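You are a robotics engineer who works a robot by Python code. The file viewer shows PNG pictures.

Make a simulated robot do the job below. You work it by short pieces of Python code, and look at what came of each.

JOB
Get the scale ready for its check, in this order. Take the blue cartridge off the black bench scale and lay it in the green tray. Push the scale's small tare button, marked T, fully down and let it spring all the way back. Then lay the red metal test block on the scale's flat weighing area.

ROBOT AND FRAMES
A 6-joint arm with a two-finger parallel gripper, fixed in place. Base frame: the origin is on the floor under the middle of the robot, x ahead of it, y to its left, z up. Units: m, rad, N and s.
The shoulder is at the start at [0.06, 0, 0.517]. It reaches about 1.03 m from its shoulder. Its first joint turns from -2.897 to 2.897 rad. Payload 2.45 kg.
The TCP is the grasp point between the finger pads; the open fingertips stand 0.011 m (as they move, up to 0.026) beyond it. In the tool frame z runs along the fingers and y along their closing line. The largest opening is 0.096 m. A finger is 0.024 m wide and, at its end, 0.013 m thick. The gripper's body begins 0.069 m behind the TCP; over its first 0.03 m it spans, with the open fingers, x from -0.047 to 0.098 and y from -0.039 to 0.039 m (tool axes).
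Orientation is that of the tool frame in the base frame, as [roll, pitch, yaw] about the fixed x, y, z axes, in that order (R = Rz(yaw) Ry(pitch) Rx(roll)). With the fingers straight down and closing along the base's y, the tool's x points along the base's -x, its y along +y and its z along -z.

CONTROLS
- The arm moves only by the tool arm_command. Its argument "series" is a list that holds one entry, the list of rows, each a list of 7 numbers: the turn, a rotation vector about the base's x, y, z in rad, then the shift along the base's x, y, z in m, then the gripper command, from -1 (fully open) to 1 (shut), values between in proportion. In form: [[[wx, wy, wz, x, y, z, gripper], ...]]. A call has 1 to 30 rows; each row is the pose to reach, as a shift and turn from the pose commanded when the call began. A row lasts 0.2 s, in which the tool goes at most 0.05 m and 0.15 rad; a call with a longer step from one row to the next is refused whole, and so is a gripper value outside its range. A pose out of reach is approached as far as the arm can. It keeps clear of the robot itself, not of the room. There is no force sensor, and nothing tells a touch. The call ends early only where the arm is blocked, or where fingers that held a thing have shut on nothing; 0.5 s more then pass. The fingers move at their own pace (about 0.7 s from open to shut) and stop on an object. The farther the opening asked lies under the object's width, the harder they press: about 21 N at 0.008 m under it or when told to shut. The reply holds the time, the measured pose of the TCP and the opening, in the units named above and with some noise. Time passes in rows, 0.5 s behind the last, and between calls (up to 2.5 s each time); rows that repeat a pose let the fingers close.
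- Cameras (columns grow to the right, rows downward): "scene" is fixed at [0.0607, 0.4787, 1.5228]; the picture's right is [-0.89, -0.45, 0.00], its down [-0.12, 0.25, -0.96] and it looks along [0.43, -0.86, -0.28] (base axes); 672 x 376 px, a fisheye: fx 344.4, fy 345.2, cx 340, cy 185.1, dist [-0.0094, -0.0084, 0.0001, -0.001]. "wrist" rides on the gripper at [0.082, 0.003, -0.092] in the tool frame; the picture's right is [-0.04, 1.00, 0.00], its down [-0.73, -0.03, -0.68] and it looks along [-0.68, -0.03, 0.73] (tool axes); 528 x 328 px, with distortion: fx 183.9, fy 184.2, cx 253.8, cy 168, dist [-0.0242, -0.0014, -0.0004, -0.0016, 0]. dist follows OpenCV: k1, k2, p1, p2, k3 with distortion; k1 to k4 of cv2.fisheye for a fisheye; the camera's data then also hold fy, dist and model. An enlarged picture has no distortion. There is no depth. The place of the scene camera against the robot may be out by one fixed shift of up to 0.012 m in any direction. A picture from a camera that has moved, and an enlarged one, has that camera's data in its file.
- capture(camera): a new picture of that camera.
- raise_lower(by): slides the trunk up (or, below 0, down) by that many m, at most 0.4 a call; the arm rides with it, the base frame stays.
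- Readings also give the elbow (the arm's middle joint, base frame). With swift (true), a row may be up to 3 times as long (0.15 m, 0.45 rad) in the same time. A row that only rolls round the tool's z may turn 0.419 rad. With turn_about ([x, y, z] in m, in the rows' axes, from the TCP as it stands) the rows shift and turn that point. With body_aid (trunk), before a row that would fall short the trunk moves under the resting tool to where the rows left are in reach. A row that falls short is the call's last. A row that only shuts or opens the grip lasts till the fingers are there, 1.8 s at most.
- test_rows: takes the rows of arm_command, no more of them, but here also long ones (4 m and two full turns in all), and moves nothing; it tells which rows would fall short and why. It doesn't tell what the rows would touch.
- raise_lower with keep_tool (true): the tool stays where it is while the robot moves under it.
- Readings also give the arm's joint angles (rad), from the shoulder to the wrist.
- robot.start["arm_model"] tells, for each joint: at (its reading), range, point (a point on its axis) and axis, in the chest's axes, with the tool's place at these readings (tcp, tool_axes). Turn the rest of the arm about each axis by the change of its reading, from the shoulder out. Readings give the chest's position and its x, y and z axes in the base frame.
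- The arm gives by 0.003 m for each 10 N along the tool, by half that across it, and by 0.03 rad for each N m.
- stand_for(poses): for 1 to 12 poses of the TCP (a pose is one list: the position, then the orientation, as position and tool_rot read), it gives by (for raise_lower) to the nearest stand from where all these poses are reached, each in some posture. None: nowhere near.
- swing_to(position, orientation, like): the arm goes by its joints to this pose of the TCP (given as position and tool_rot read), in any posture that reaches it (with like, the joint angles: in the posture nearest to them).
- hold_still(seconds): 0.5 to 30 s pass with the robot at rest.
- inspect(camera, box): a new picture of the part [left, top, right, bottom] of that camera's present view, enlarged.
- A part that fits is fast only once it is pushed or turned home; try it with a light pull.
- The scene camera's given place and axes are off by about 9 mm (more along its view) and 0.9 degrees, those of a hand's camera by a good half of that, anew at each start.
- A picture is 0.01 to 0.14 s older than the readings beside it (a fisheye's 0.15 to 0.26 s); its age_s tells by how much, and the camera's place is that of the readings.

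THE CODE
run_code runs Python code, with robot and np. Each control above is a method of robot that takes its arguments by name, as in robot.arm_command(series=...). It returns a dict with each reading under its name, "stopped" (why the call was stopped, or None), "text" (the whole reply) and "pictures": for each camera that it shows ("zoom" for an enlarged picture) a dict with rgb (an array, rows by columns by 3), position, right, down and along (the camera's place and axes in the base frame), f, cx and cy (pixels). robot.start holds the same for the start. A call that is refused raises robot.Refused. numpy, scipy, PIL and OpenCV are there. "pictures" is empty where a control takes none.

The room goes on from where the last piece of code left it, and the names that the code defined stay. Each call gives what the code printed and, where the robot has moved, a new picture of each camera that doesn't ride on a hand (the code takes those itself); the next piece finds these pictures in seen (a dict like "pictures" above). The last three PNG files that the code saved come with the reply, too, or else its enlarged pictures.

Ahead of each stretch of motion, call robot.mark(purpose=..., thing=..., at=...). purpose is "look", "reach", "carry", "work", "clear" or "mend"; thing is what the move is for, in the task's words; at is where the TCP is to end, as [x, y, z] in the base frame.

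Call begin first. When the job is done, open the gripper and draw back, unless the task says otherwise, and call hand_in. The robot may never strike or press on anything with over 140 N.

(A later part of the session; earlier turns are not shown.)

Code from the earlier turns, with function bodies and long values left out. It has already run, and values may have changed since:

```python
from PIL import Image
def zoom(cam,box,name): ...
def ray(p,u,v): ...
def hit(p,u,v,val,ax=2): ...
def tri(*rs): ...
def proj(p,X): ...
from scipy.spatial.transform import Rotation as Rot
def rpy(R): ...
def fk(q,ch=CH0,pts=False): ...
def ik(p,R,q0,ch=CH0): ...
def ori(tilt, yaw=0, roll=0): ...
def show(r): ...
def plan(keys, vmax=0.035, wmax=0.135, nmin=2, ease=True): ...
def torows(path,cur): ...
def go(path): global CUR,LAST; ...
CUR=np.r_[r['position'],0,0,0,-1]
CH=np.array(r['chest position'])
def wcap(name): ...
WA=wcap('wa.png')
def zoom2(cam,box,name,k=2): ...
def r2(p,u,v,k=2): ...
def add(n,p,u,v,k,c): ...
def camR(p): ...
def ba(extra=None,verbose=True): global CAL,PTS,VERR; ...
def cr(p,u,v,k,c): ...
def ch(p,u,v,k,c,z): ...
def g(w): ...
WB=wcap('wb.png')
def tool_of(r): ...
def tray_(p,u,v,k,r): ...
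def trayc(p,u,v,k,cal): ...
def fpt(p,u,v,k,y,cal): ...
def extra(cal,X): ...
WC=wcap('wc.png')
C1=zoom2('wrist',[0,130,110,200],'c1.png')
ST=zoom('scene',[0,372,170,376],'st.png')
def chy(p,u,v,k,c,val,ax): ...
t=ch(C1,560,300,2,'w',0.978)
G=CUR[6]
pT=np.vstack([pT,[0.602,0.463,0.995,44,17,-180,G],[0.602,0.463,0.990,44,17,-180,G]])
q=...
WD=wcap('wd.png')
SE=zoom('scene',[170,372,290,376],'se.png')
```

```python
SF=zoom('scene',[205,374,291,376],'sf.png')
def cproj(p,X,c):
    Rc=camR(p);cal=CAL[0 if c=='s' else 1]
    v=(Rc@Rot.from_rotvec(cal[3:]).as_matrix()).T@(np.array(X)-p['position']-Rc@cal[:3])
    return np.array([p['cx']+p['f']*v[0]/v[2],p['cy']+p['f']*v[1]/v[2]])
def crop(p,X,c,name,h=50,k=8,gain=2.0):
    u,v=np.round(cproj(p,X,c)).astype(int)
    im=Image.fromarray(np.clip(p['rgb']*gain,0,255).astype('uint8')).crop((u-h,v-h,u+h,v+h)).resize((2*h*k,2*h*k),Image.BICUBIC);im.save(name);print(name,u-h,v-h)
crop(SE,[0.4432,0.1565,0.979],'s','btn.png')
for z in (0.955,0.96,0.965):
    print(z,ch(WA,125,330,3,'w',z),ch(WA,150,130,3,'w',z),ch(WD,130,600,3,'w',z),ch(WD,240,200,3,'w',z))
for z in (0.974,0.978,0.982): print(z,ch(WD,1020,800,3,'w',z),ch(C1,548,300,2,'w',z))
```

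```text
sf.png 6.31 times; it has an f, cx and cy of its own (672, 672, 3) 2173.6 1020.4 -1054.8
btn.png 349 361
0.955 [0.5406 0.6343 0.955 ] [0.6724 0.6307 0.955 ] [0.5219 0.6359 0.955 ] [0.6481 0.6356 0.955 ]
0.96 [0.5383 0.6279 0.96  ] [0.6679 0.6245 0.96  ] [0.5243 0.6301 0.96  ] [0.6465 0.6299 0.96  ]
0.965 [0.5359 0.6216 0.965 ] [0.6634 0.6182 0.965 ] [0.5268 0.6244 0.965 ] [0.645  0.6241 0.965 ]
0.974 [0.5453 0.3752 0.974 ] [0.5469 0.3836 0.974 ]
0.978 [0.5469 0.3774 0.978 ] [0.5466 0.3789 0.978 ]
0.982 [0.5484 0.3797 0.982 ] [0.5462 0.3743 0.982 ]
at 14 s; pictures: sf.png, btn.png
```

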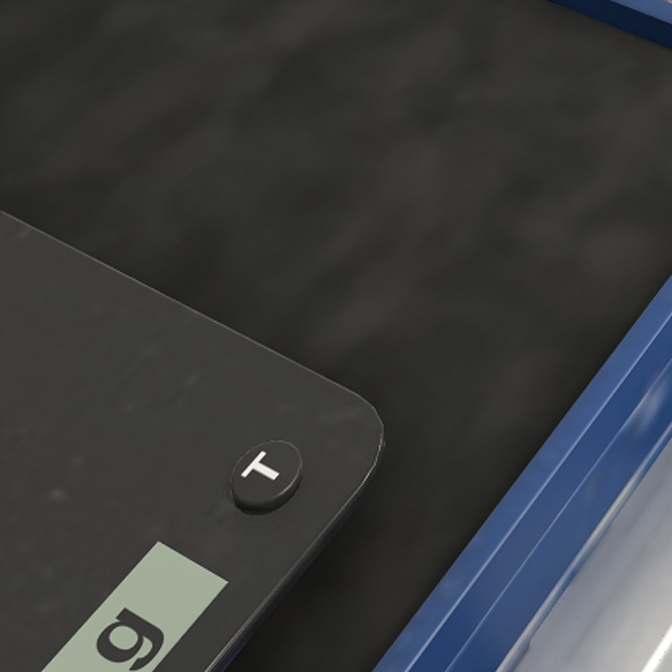

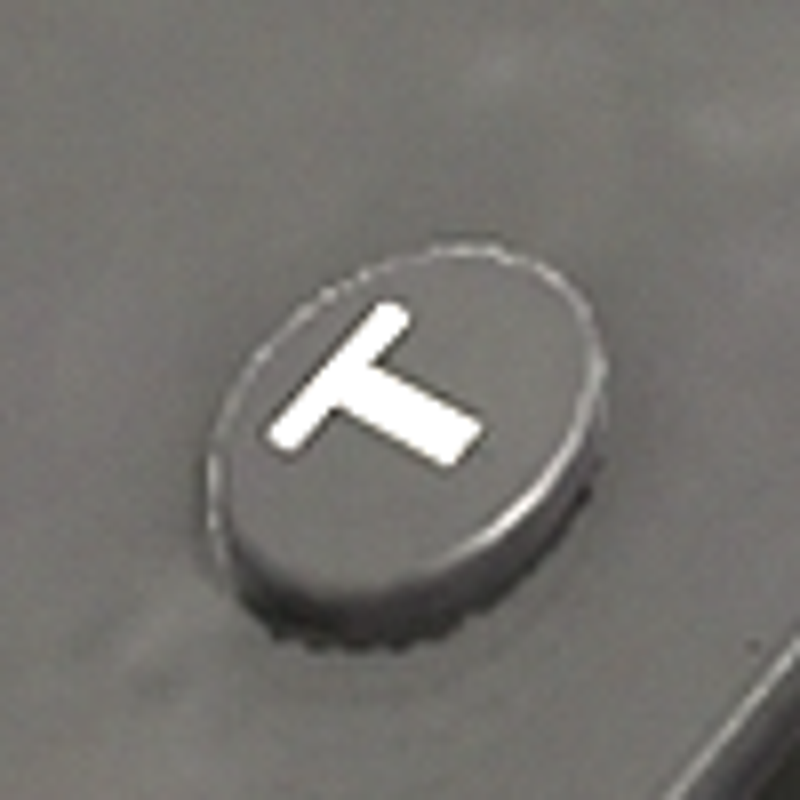

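```python
print('btn',ch(SF,267,474,1,'s',0.9792),'Tl',ch(SF,241,476,1,'s',0.9792),PTS['Tl'])
go_=g(0.072)
robot.mark(purpose='clear',thing='blue cartridge',at=[0.572,0.448,1.035])
op=CUR.copy();op[6]=go_
pB=plan([op,[0.574,0.450,1.032,44,15,-180,go_],[0.51,0.32,1.06,34,8,-180,0.5],[0.452,0.18,1.045,22,1,-180,1],[0.4446,0.1565,1.020,20,0,-180,1]],vmax=0.035)
pB=np.vstack([op,pB]);print(pB)
t=robot.test_rows(series=[torows(pB,CUR)])['text'];print(t)
if t.startswith('every'):
    r=go(pB[:3])
    robot.mark(purpose='reach',thing='tare button',at=[0.4446,0.1565,1.02])
    r=go(pB[3:]);RE=r
    WE=wcap('we.png')
    SG=zoom('scene',[0,370,400,376],'sg.png')
    SH=zoom('scene',[205,374,291,376],'sh.png')
```

```text
btn [0.4412 0.1575 0.9792] Tl [0.447  0.1608 0.9792] [0.4478 0.1607 0.9791]
[[   0.602     0.463     0.99     44.       17.     -180.       -0.5047]
 [   0.5938    0.4609    1.0044   44.       16.466  -180.       -0.5047]
 [   0.5758    0.4513    1.0306   44.       15.151  -180.       -0.5047]
 [   0.5564    0.428     1.0436   42.9036   13.3307 -180.       -0.374 ]
 [   0.5421    0.3988    1.0515   40.6574   11.7781 -180.       -0.1186]
 [   0.5296    0.3682    1.0566   38.0803   10.3224 -180.        0.153 ]
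 [   0.5174    0.3373    1.0595   35.4358    8.8631 -180.        0.396 ]
 [   0.504     0.3067    1.0599   32.9097    7.3094 -180.        0.5654]
 [   0.4906    0.2761    1.0587   30.3336    5.7297 -180.        0.7104]
 [   0.4775    0.2455    1.0562   27.688     4.166  -180.        0.841 ]
 [   0.4649    0.2148    1.0523   25.0103    2.6377 -180.        0.9448]
 [   0.4534    0.1841    1.0461   22.3472    1.183  -180.        0.999 ]
 [   0.4469    0.1642    1.0307   20.6543    0.3165 -180.        1.    ]
 [   0.4446    0.1565    1.02     20.        0.     -180.        1.    ]]
every row is in reach
{'stopped': None, 'time': 15.0, 'position': [0.5773, 0.4533, 1.0318], 'tool_rot': [-3.141, -0.771, 0.269], 'finger_gap': 0.0719, 'joint angles': [-0.841, 0.574, 0.0, 0.391, -0.387, 1.499, -2.677], 'trunk travel left (down, up)': [-0.147, 0.003]}
err [0.0015 0.002  0.0012] [ 0.0012 -0.0028  0.005 ]
{'stopped': None, 'time': 17.6, 'position': [0.4456, 0.1559, 1.0219], 'tool_rot': [3.141, -0.348, 0.003], 'finger_gap': 0.0, 'joint angles': [-0.466, -0.056, 0.0, 1.185, -0.154, 1.698, -2.721], 'trunk travel left (down, up)': [-0.147, 0.003]}
err [ 0.001  -0.0006  0.0019] [-0.0006  0.0011  0.0028]
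[0.4905 0.1533 1.1345] [-0.388   0.0272 -0.9213] [-0.0349 -0.9992 -0.0148]
sg.png 0.83 times; it has an f, cx and cy of its own (672, 672, 3) 286.9 615.1 56.6
sh.png 6.31 times; it has an f, cx and cy of its own (672, 672, 3) 2173.6 1020.4 -1054.8
at 18 s; pictures: scene, we.png, sg.png, sh.png
```

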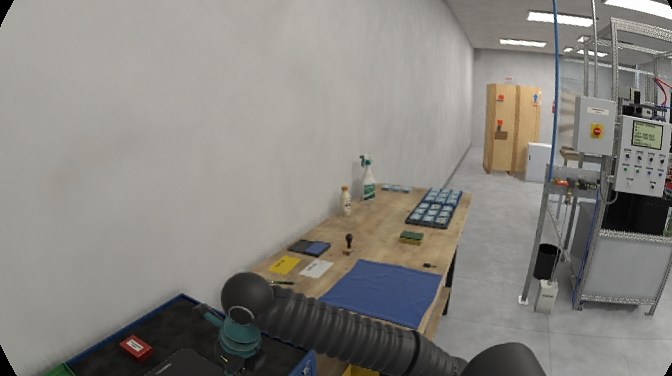

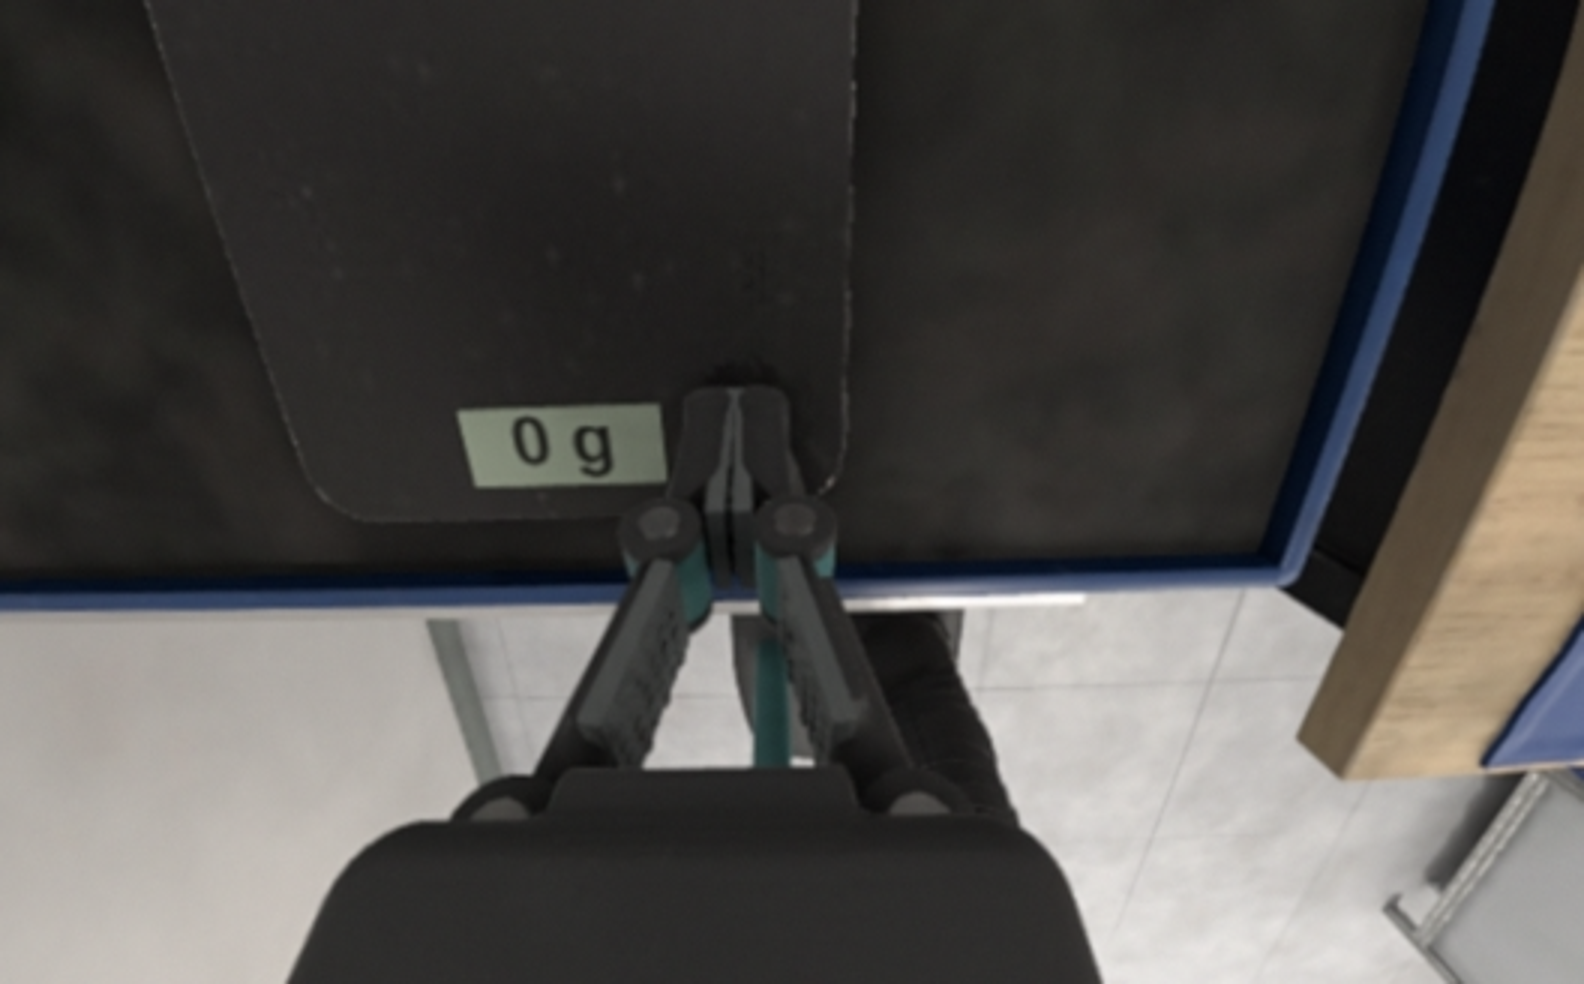

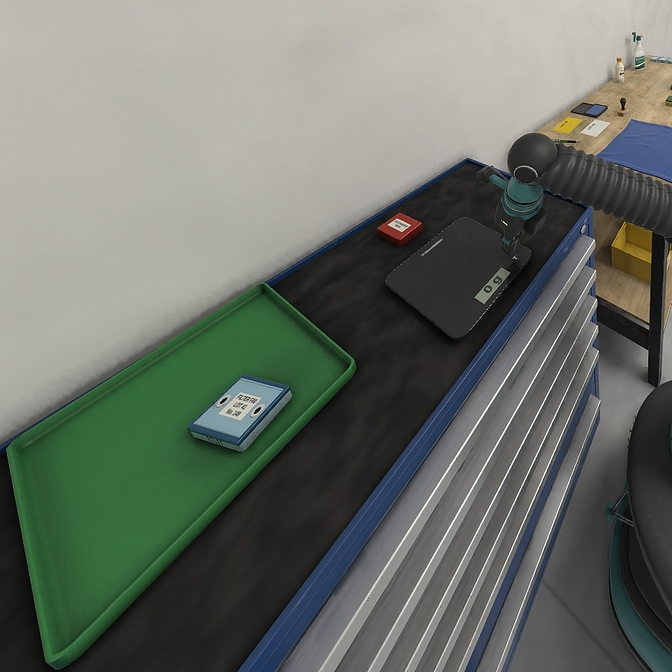

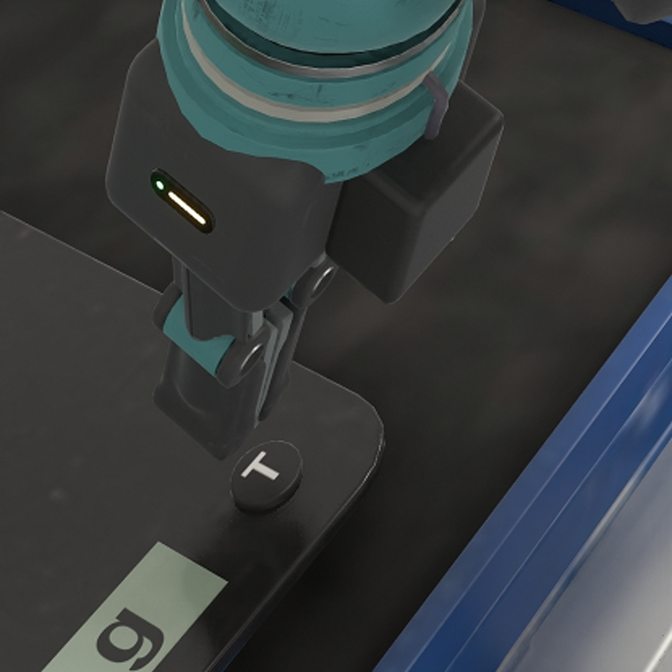

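```python
P,R=tool_of(RE)
for t in ([-0.012,0,0.026],[-0.012,-0.013,0.026],[-0.012,0.013,0.026],[0.012,-0.013,0.026]):
    X=P+R@t;print(X,cproj(SH,X,'s'))
print(chy(SH,257,420,1,'s',P[1],1))
print([ch(WE,*q,3,'w',0.9763) for q in ((661,402),(667,482),(475,488),(457,410))],PTS['d_fr'],PTS['d_nl'])
print(fpt(WE,734,388,3,0,CAL[1]))
crop(SH,[0.4432,0.1565,0.987],'s','btn.png',h=110,k=4)
E1=zoom2('wrist',[200,110,300,175],'e1.png')
```

```text
[0.4432 0.1559 0.9934] [260.842  423.8137]
[0.4431 0.1689 0.9934] [223.3684 466.1252]
[0.4432 0.1429 0.9934] [296.8553 383.1508]
[0.4657 0.1689 1.0015] [155.1759 406.1138]
[0.4444 0.1559 0.994 ]
[array([0.4564, 0.1801, 0.9763]), array([0.4316, 0.1809, 0.9763]), array([0.4316, 0.2409, 0.9763]), array([0.4561, 0.2404, 0.9763])] [0.4552 0.1814 0.9763] [0.4314 0.2417 0.9763]
[0.0175 0.     0.0159]
btn.png 151 335
e1.png 5.04 times;  (328, 528, 3)
at 18 s; pictures: btn.png, e1.png
```

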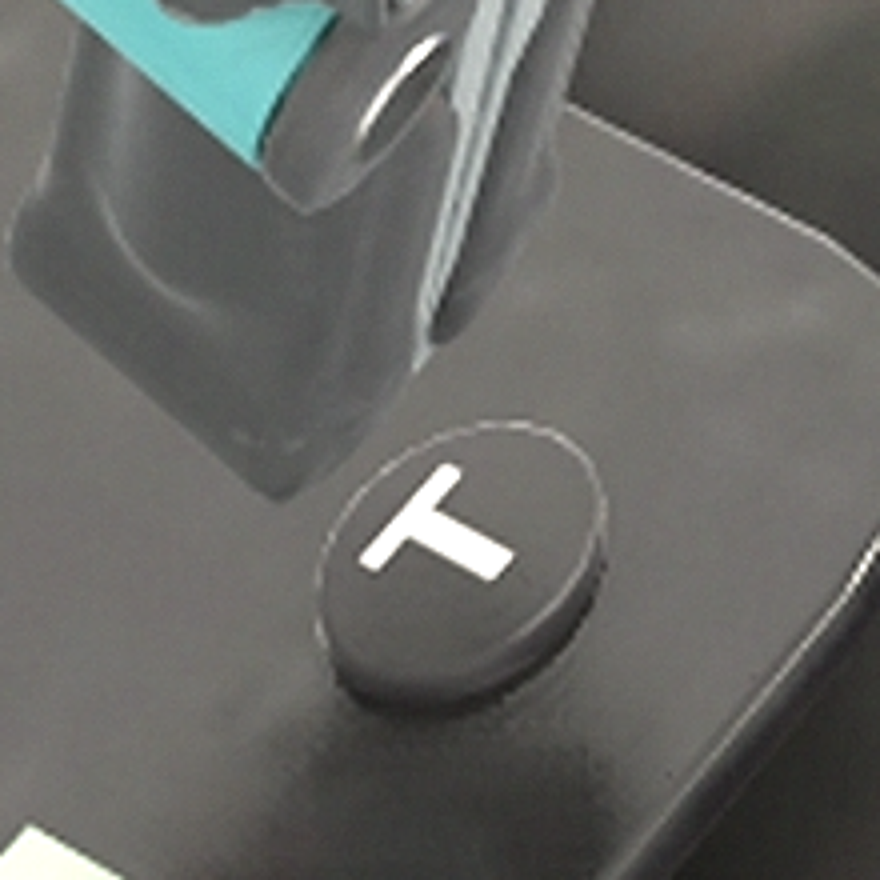

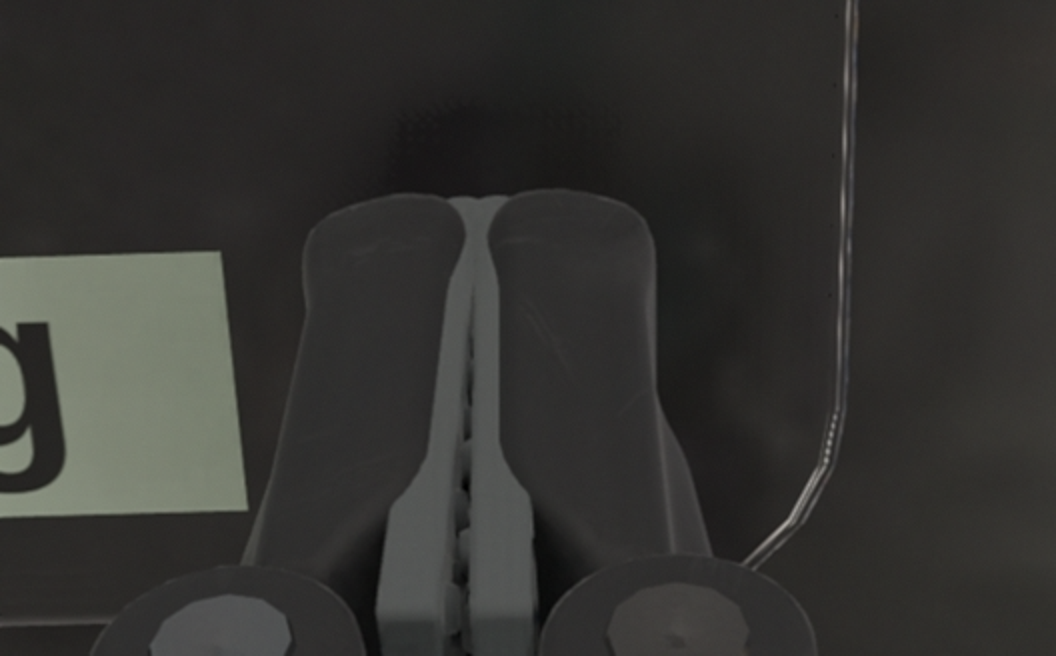

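```python
robot.mark(purpose='work',thing='tare button',at=[0.4425,0.1572,1.001])
r=go(np.array([[0.4432,0.157,1.013,20,0,-180,1],[0.4425,0.1572,1.008,20,0,-180,1],[0.4425,0.1572,1.004,20,0,-180,1],[0.4425,0.1572,1.001,20,0,-180,1]]));RF=r
SI=zoom('scene',[205,374,291,376],'si.png')
crop(SI,[0.4432,0.1565,0.987],'s','btn.png',h=110,k=4)
F1=zoom2('wrist',[140,100,300,200],'f1.png');print(F1['position']-WE['position'])
```

```text
{'stopped': None, 'time': 18.7, 'position': [0.4429, 0.1565, 1.0054], 'tool_rot': [-3.14, -0.354, 0.001], 'finger_gap': 0.0, 'joint angles': [-0.471, -0.086, 0.0, 1.264, -0.157, 1.644, -2.709], 'trunk travel left (down, up)': [-0.147, 0.003]}
err [ 0.0004 -0.0007  0.0044] [ 0.0015 -0.0049  0.0015]
si.png 6.31 times; it has an f, cx and cy of its own (672, 672, 3) 2173.6 1020.4 -1054.8
btn.png 151 335
f1.png 3.26 times;  (328, 528, 3)
[-0.0018  0.0007 -0.0143]
at 19 s; pictures: scene, si.png, btn.png, f1.png
```

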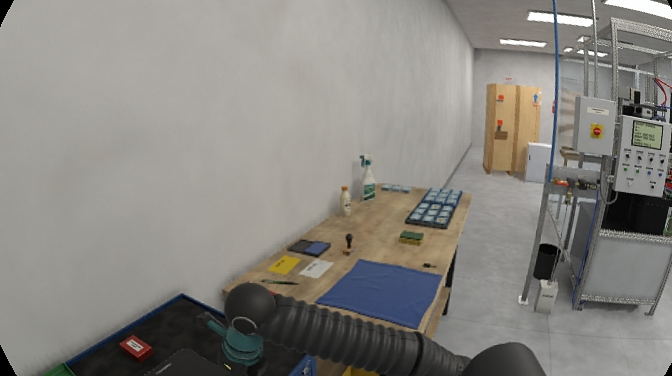

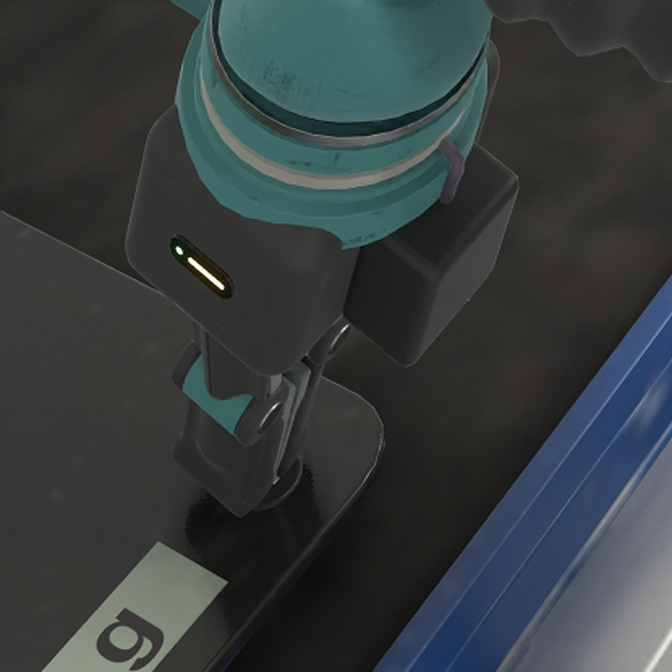

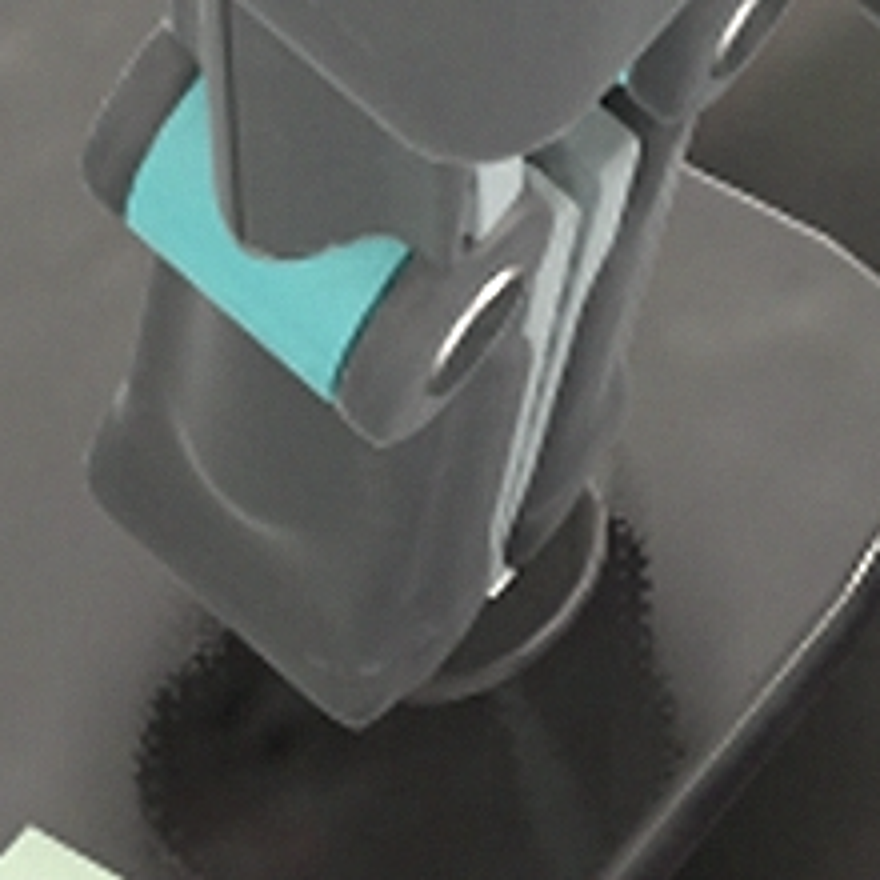

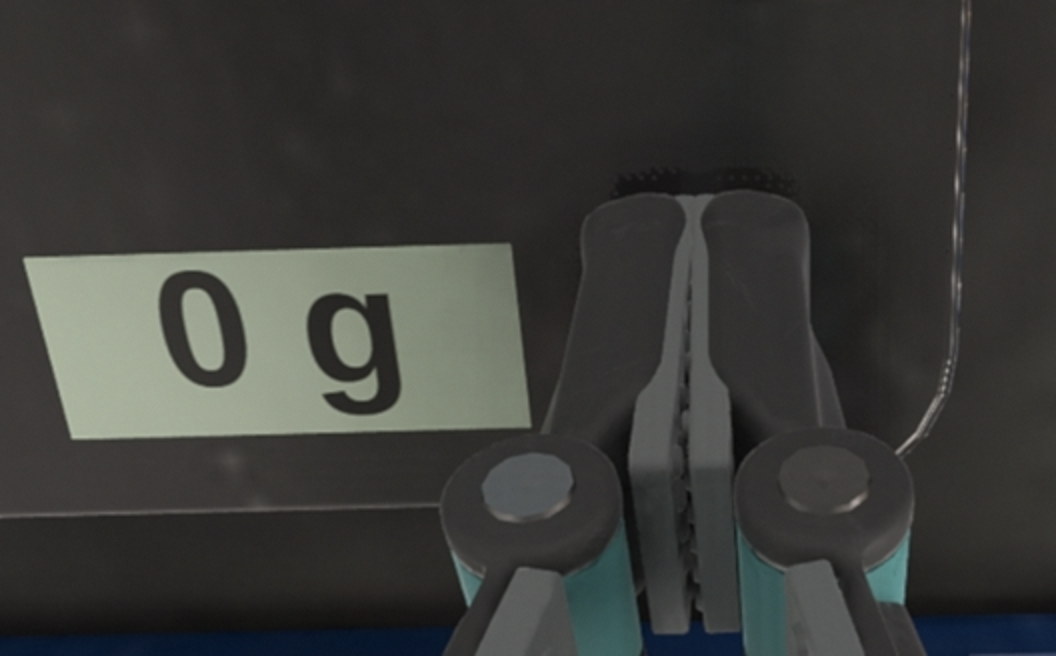

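```python
print(cproj(SI,[0.44,0.157,0.979],'s')-cproj(SI,[0.44,0.157,0.978],'s'))
r=go(np.array([[0.4425,0.1572,0.999,20,0,-180,1]]))
SJ=zoom('scene',[205,374,291,376],'sj.png')
ims=[np.array(Image.fromarray(np.clip(p['rgb']*2.2,0,255).astype('uint8')).crop((245,450,315,525)).resize((560,600),Image.BICUBIC)) for p in (SH,SI,SJ)]
Image.fromarray(np.hstack(ims)).save('cmp.png')
```

```text
[-0.3592 -2.9578]
{'stopped': None, 'time': 19.0, 'position': [0.4428, 0.1565, 1.0051], 'tool_rot': [-3.142, -0.356, 0.001], 'finger_gap': 0.0, 'joint angles': [-0.475, -0.087, 0.0, 1.267, -0.161, 1.641, -2.705], 'trunk travel left (down, up)': [-0.147, 0.003]}
err [ 0.0003 -0.0007  0.0061] [-0.0004 -0.0069  0.0009]
sj.png 6.31 times; it has an f, cx and cy of its own (672, 672, 3) 2173.6 1020.4 -1054.8
at 19 s; pictures: scene, sj.png, cmp.png
```

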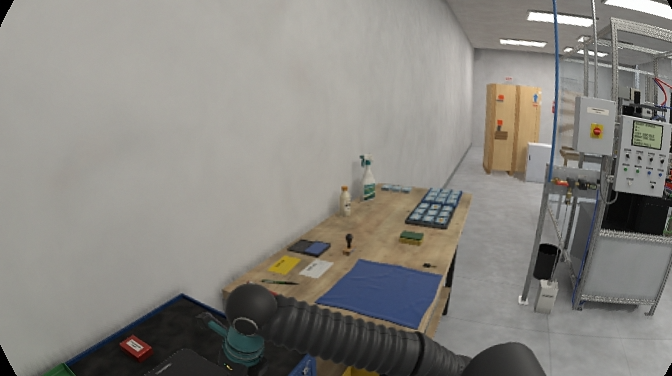

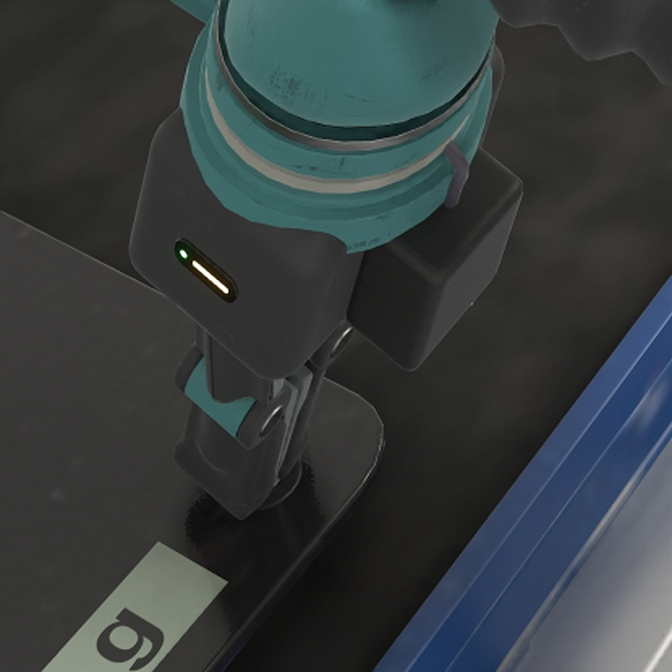

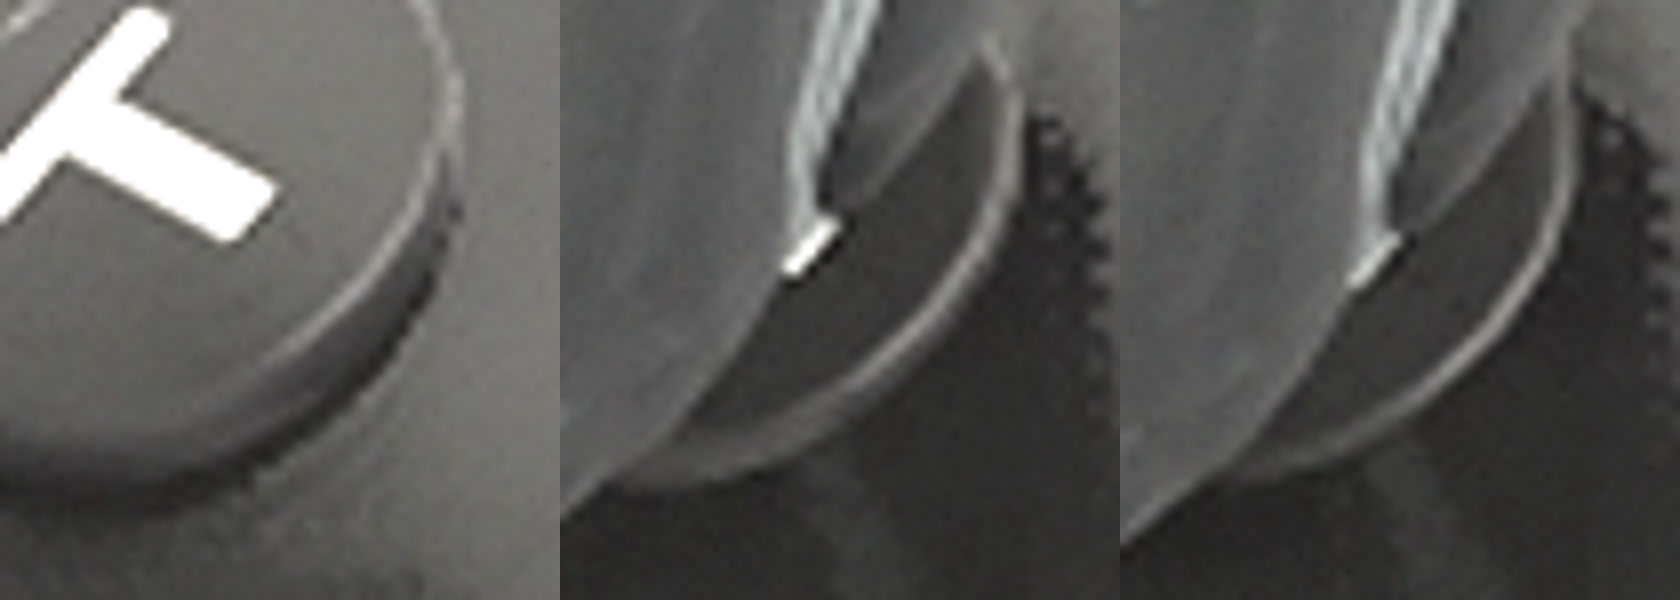

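```python
SK=zoom('scene',[205,374,291,376],'sk.png')
ims=[np.array(Image.fromarray(np.clip(p['rgb']*2.2,0,255).astype('uint8')).crop((245,450,315,525)).resize((560,600),Image.BICUBIC)) for p in (SH,SJ,SK)]
Image.fromarray(np.hstack(ims)).save('cmp.png')
F2=zoom2('wrist',[140,100,300,200],'f1.png');print(F2['position']-F1['position'])
```

```text
sk.png 6.31 times; it has an f, cx and cy of its own (672, 672, 3) 2173.6 1020.4 -1054.8
f1.png 3.26 times;  (328, 528, 3)
[-0.0019  0.0005 -0.0002]
at 19 s; pictures: sk.png, cmp.png, f1.png
```

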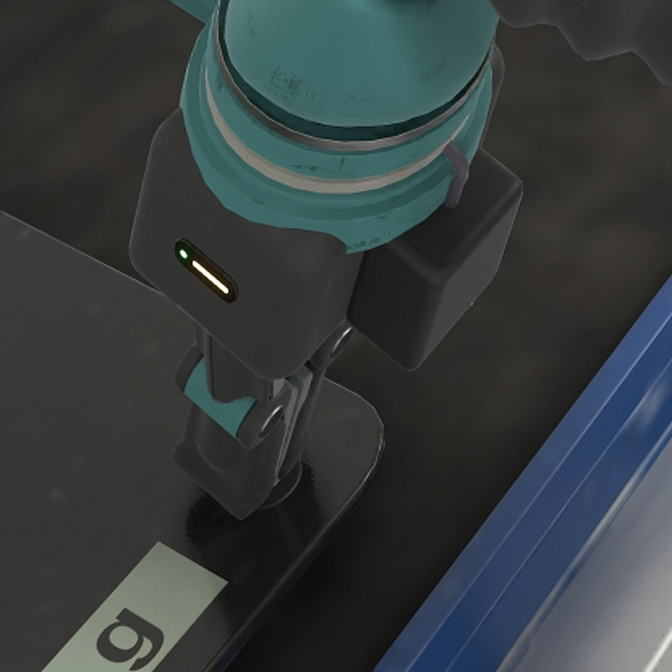

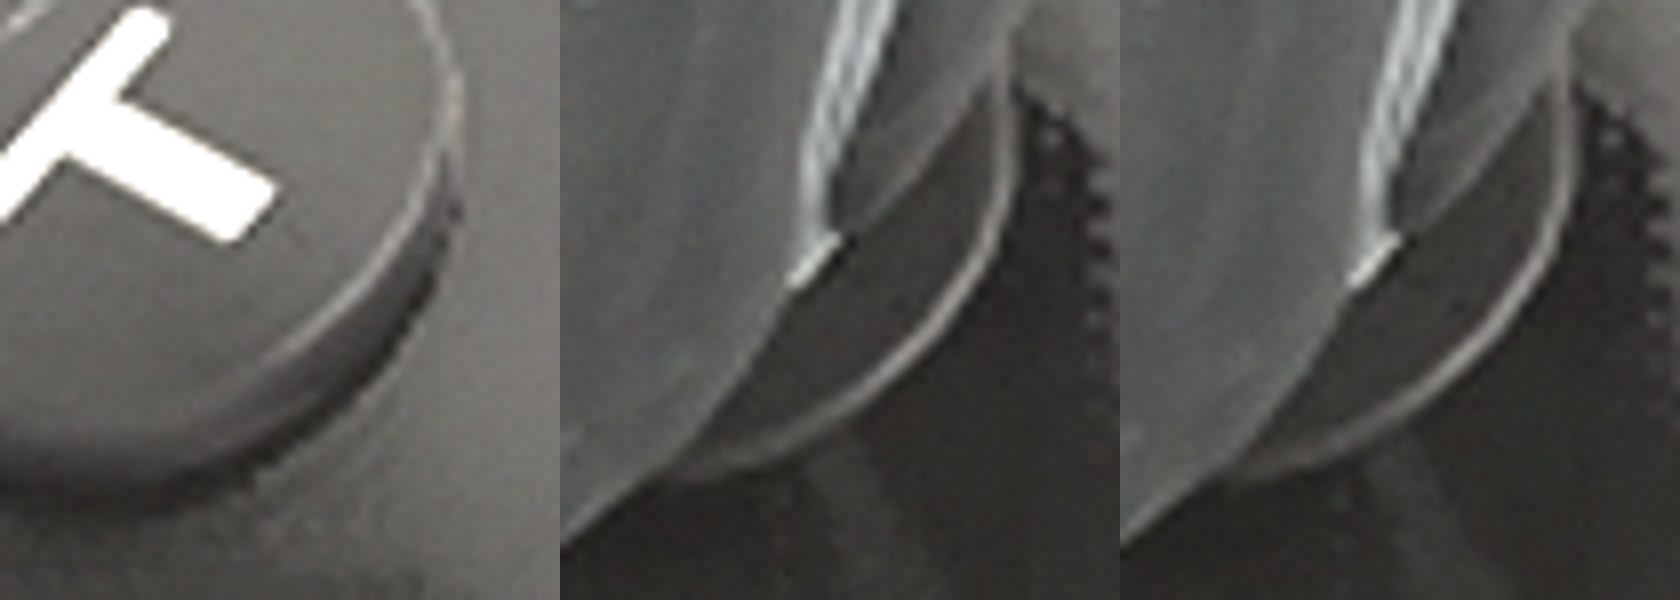

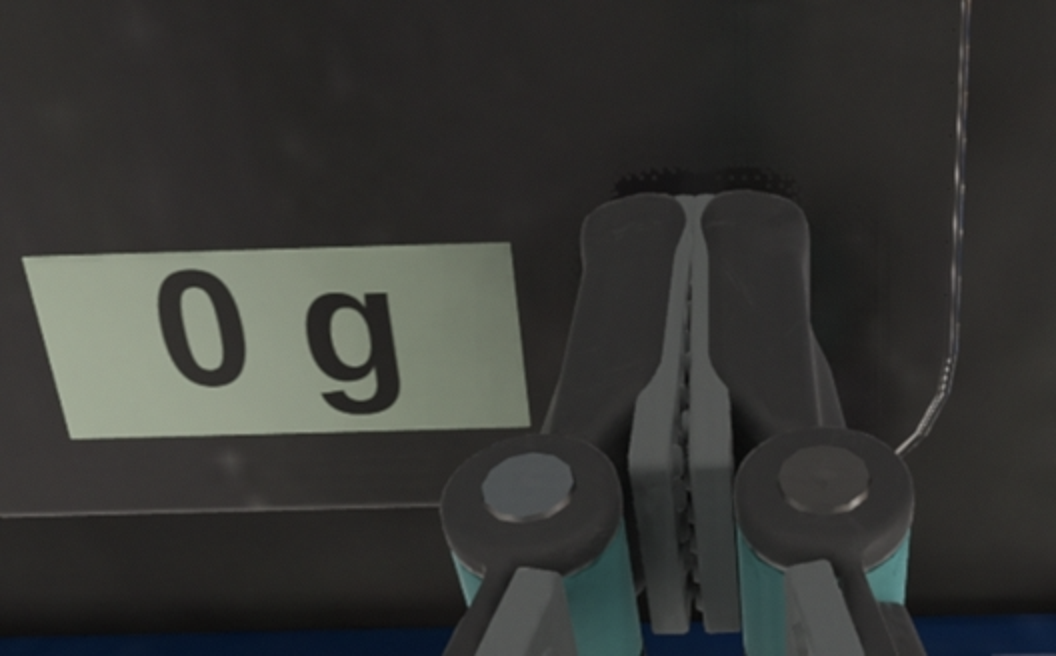

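```python
c=np.array([ch(S2,*q,1,'s',0.98) for q in ((329,211),(485,285),(331,405),(170,323))]);print(c,c.mean(0))
print(np.degrees(np.arctan2(*(c[0]+c[3]-c[1]-c[2])[[1,0]])),np.linalg.norm(c[0]-c[1]),np.linalg.norm(c[1]-c[2]))
P,R=tool_of(RE)
for hw in (0.02,0.025,0.03): print(R.T@(chy(SH,393,302,1,'s',P[1]+hw,1)-P),R.T@(chy(SH,484,200,1,'s',P[1]-hw,1)-P))
go_=g(0.078)
pR=plan([CUR,[0.445,0.158,1.028,21,0,-180,1],[0.52,0.175,1.05,28,1.5,-180,0],[0.63,0.198,1.045,38,3.5,-180,go_],[0.698,0.207,1.018,42,4,-180,go_]],vmax=0.035)
q=np.array(LAST['joint angles'])
for k in list(pR)+[np.array([0.73,0.21,0.987,42,4,-180]),np.array([0.72,0.21,1.02,42,4,-180]),np.array([0.69,0.21,1.04,42,4,-180])]:
    q,e=ik(k[:3],ori(*k[3:6]),q,CH);print(k[:5],q,round(e,4))
print(robot.test_rows(series=[torows(pR,CUR)])['text'])
```

```text
[[0.7743 0.1905 0.98  ]
 [0.6943 0.1861 0.98  ]
 [0.6914 0.2344 0.98  ]
 [0.7707 0.2396 0.98  ]] [0.7327 0.2126 0.98  ]
3.4495316501931246 0.08009748135537165 0.04832162157404703
[-0.0473 -0.0202 -0.0865] [-0.0441  0.0198 -0.0732]
[-0.0496 -0.0252 -0.0952] [-0.042   0.0249 -0.0653]
[-0.052  -0.0302 -0.1039] [-0.0399  0.0299 -0.0575]
[ 0.4432  0.1574  1.0161 20.4057  0.    ] [-0.4768 -0.0702  0.      1.2168 -0.1617  1.6745 -2.7076] 0.0
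[ 0.4625  0.1622  1.0401 23.0289  0.3221] [-0.4747 -0.0123  0.      1.093  -0.1793  1.6965 -2.7279] 0.0
[ 0.495   0.1695  1.0479 25.8289  0.9966] [-0.4617  0.0541  0.      1.006  -0.1894  1.6678 -2.7553] 0.0
[ 0.5283  0.1768  1.05   28.7803  1.6632] [-0.4491  0.1134  0.      0.9426 -0.198   1.6197 -2.7782] 0.0
[ 0.5618  0.1844  1.0492 32.019   2.3521] [-0.4382  0.1667  0.      0.8953 -0.2067  1.5569 -2.797 ] 0.0
[ 0.5953  0.1916  1.0476 35.1811  3.0034] [-0.4269  0.2222  0.      0.8453 -0.2131  1.4952 -2.8144] 0.0
[ 0.6289  0.1978  1.0451 37.9203  3.4884] [-0.4138  0.2863  0.      0.7801 -0.2158  1.4469 -2.8318] 0.0
[ 0.6615  0.2027  1.0365 40.0643  3.7924] [-0.3993  0.3465  0.      0.7315 -0.2155  1.3961 -2.8447] 0.0
[ 0.686   0.2057  1.0245 41.4265  3.9543] [-0.3882  0.3851  0.      0.7186 -0.2148  1.3457 -2.8501] 0.0
[ 0.698  0.207  1.018 42.     4.   ] [-0.3826  0.4051  0.      0.711  -0.2141  1.3227 -2.8524] 0.0
[ 0.73   0.21   0.987 42.     4.   ] [-0.3662  0.4587  0.      0.7165 -0.2067  1.2617 -2.8548] 0.0
[ 0.72  0.21  1.02 42.    4.  ] [-0.3727  0.5181  0.      0.5133 -0.2039  1.4038 -2.8791] 0.0
[ 0.69  0.21  1.04 42.    4.  ] [-0.3936  0.4465  0.      0.573  -0.2172  1.4191 -2.8638] 0.0
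every row is in reach
at 19 s; pictures: scene
```

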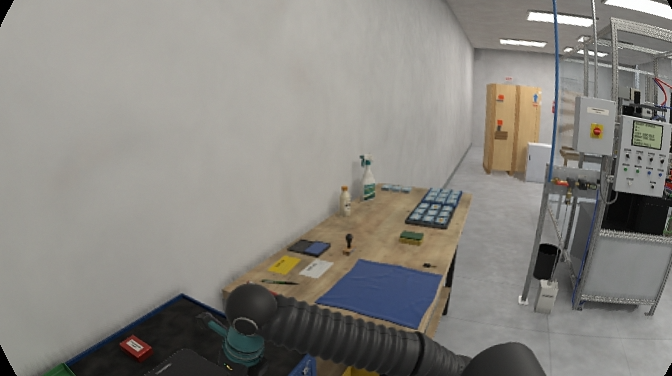

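```python
robot.mark(purpose='clear',thing='tare button',at=[0.445,0.158,1.028])
r=go(np.array([[0.4425,0.1572,1.011,20,0,-180,1],[0.445,0.158,1.028,20.5,0,-180,1]]))
SL=robot.inspect(camera='scene',box=[205,374,291,376])['pictures']['zoom']
robot.mark(purpose='reach',thing='red metal test block',at=[0.726,0.212,0.988])
r=go(plan([CUR,[0.52,0.175,1.048,27,1.5,-180,0],[0.63,0.2,1.044,36.5,3,-180,go_],[0.702,0.2105,1.018,40,3.5,-180,go_]],vmax=0.035));RG=r
SM=zoom('scene',[100,372,290,376],'sm.png')
SN=robot.inspect(camera='scene',box=[205,374,291,376])['pictures']['zoom']
ims=[np.array(Image.fromarray(np.clip(p['rgb']*2.2,0,255).astype('uint8')).crop((245,450,315,525)).resize((560,600),Image.BICUBIC)) for p in (SH,SL,SN)]
Image.fromarray(np.hstack(ims)).save('cmp.png')
G1=zoom2('wrist',[150,60,350,184],'g1.png')
```

```text
{'stopped': None, 'time': 19.9, 'position': [0.4441, 0.1585, 1.0295], 'tool_rot': [-3.14, -0.356, 0.001], 'finger_gap': 0.0, 'joint angles': [-0.473, -0.045, 0.0, 1.15, -0.159, 1.714, -2.717], 'trunk travel left (down, up)': [-0.147, 0.003]}
err [-0.0009  0.0005  0.0015] [0.0015 0.0018 0.0016]
{'stopped': None, 'time': 22.2, 'position': [0.702, 0.2116, 1.0198], 'tool_rot': [-3.142, -0.699, 0.058], 'finger_gap': 0.078, 'joint angles': [-0.386, 0.478, 0.0, 0.569, -0.211, 1.424, -2.857], 'trunk travel left (down, up)': [-0.147, 0.003]}
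err [0.     0.0011 0.0018] [-0.0003 -0.0009 -0.0033]
sm.png 2.36 times; it has an f, cx and cy of its own (672, 672, 3) 812.1 804.6 -230.7
g1.png 2.60 times;  (328, 528, 3)
at 22 s; pictures: scene, sm.png, cmp.png, g1.png
```

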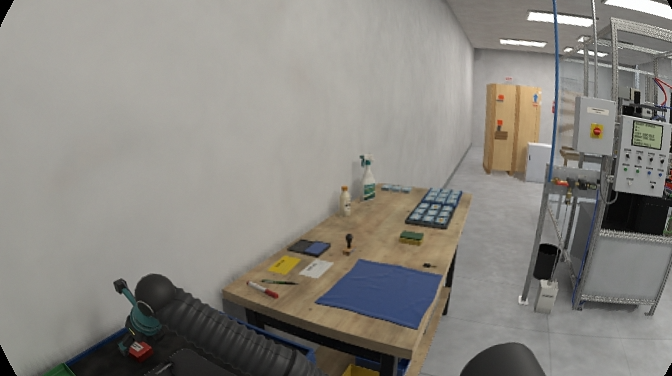

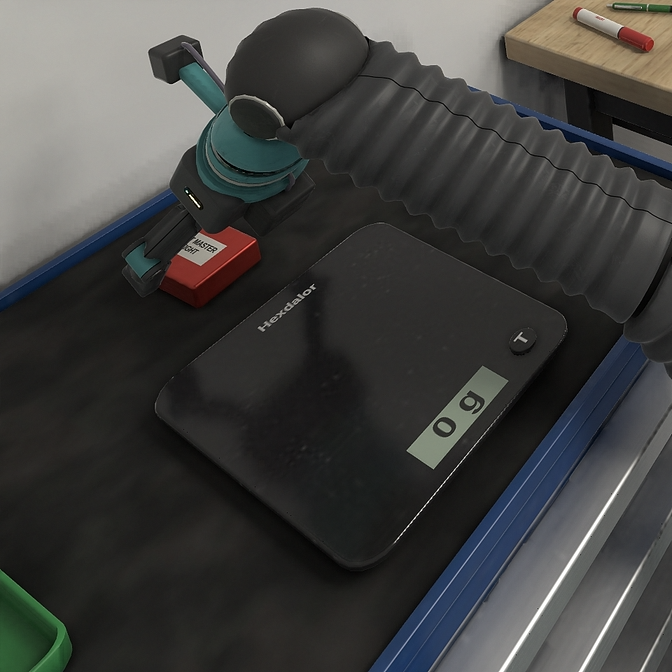

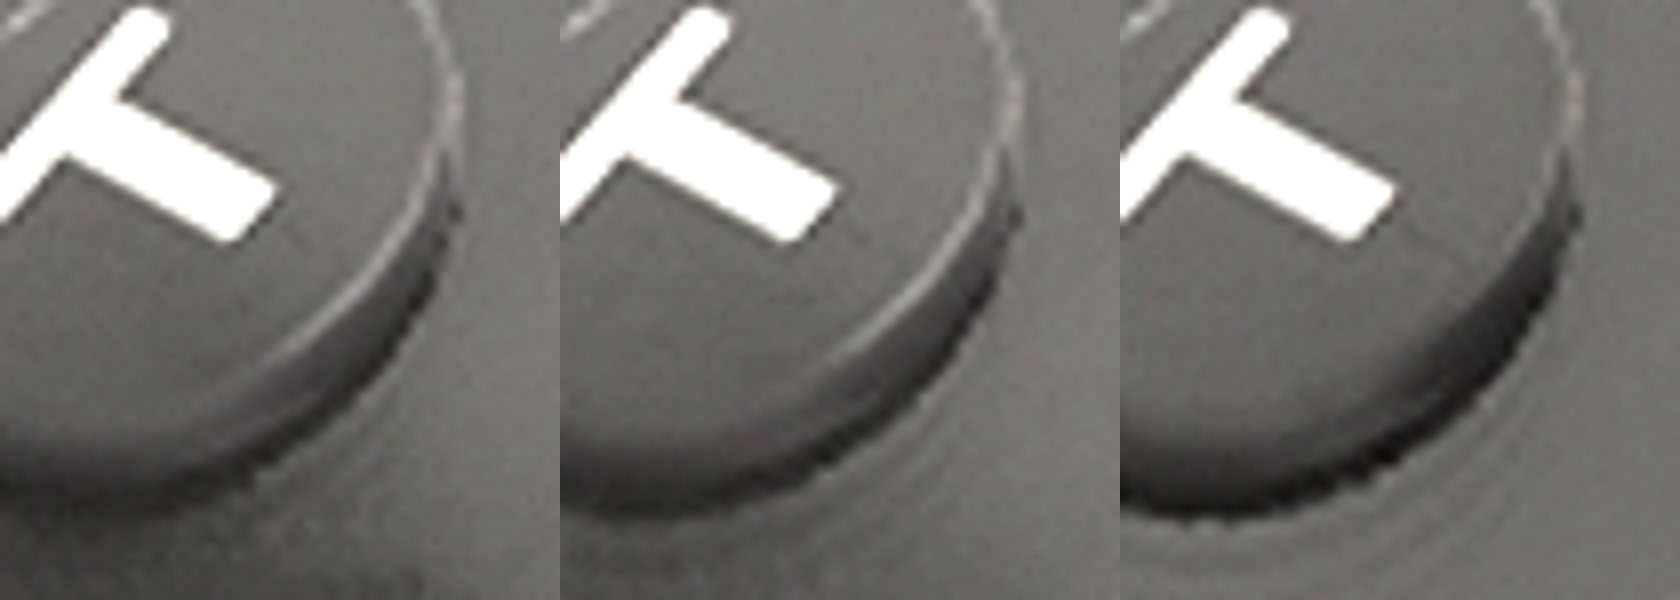

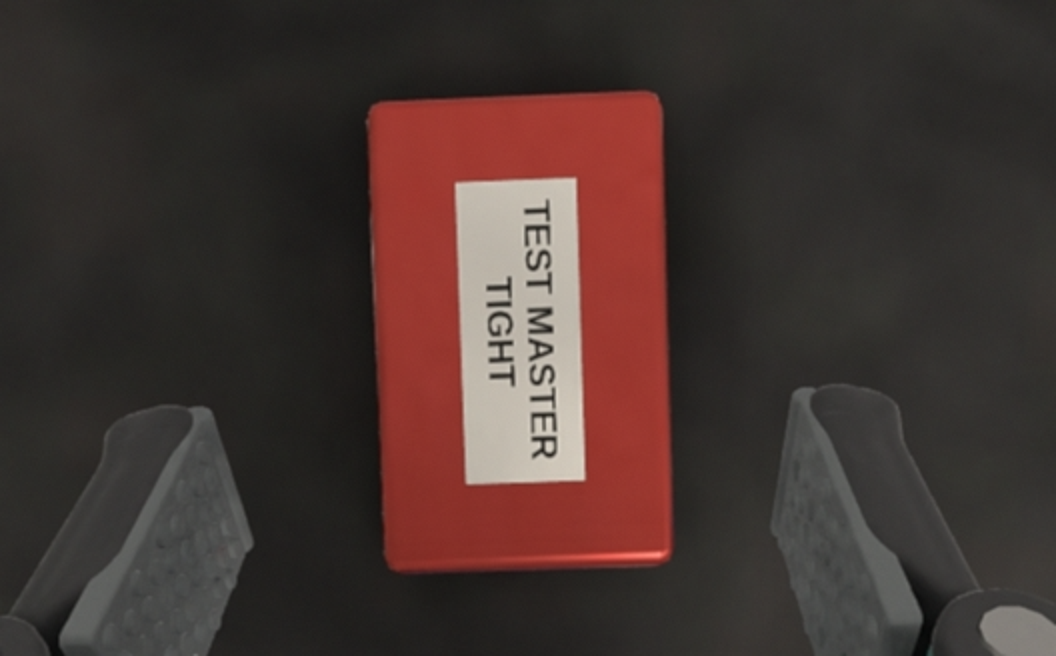

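```python
L=[]
for s_,w_ in (((312,252),(576,177)),((408,299),(585,480)),((345,348),(466,485)),((247,298),(455,183))):
    X,e=tri(cr(S2,*s_,1,'s'),cr(G1,*w_,2,'w'));print(X,e);L.append(ch(G1,*w_,2,'w',0.98))
L=np.array(L);print(L.mean(0),np.degrees(np.arctan2(*(L[0]+L[3]-L[1]-L[2])[[1,0]])))
print(ch(G1,372,330,2,'w',0.979),ch(G1,669,330,2,'w',0.979),ch(G1,515,95,2,'w',0.979),ch(G1,530,571,2,'w',0.979))
P,R=tool_of(RG);print(R.T@(G1['position']-P))
t=ch(S2,331,405,1,'s',0.98);print(chy(S2,337,452,1,'s',t[0],0))
```

```text
[0.765  0.2019 0.9763] [0.0005, 0.0005]
[0.7137 0.1995 0.9778] [0.0002, 0.0002]
[0.7122 0.2197 0.9778] [0.0003, 0.0003]
[0.7633 0.2224 0.9769] [0.0006, 0.0006]
[0.7379 0.2111 0.98  ] 3.2305953330284893
[0.738  0.2364 0.979 ] [0.739 0.186 0.979] [0.7773 0.213  0.979 ] [0.6976 0.2086 0.979 ]
[ 0.0821  0.0041 -0.0919]
[0.6914 0.2358 0.9631]
at 22 s; pictures: none, as the robot has not moved
```

```python
robot.mark(purpose='reach',thing='red metal test block',at=[0.7303,0.2106,0.987])
p=plan([CUR,[0.7303,0.2106,0.987,40,3.3,-180,g(0.070)]],vmax=0.018)
last=p[-1].copy();last[6]=1
r=go(np.vstack([p,last]));RH=r
H1=zoom2('wrist',[150,80,350,215],'h1.png')
SO=zoom('scene',[110,320,180,376],'so.png')
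```

```text
{'stopped': None, 'time': 24.4, 'position': [0.7314, 0.2119, 0.9883], 'tool_rot': [3.14, -0.699, 0.06], 'finger_gap': 0.05, 'joint angles': [-0.367, 0.506, 0.0, 0.62, -0.204, 1.346, -2.857], 'trunk travel left (down, up)': [-0.147, 0.003]}
err [0.0011 0.0013 0.0013] [-0.0012 -0.0009  0.0014]
h1.png 2.41 times;  (328, 528, 3)
so.png 4.96 times; it has an f, cx and cy of its own (672, 672, 3) 1709.3 1585.9 -705.4
at 24 s; pictures: scene, h1.png, so.png
```

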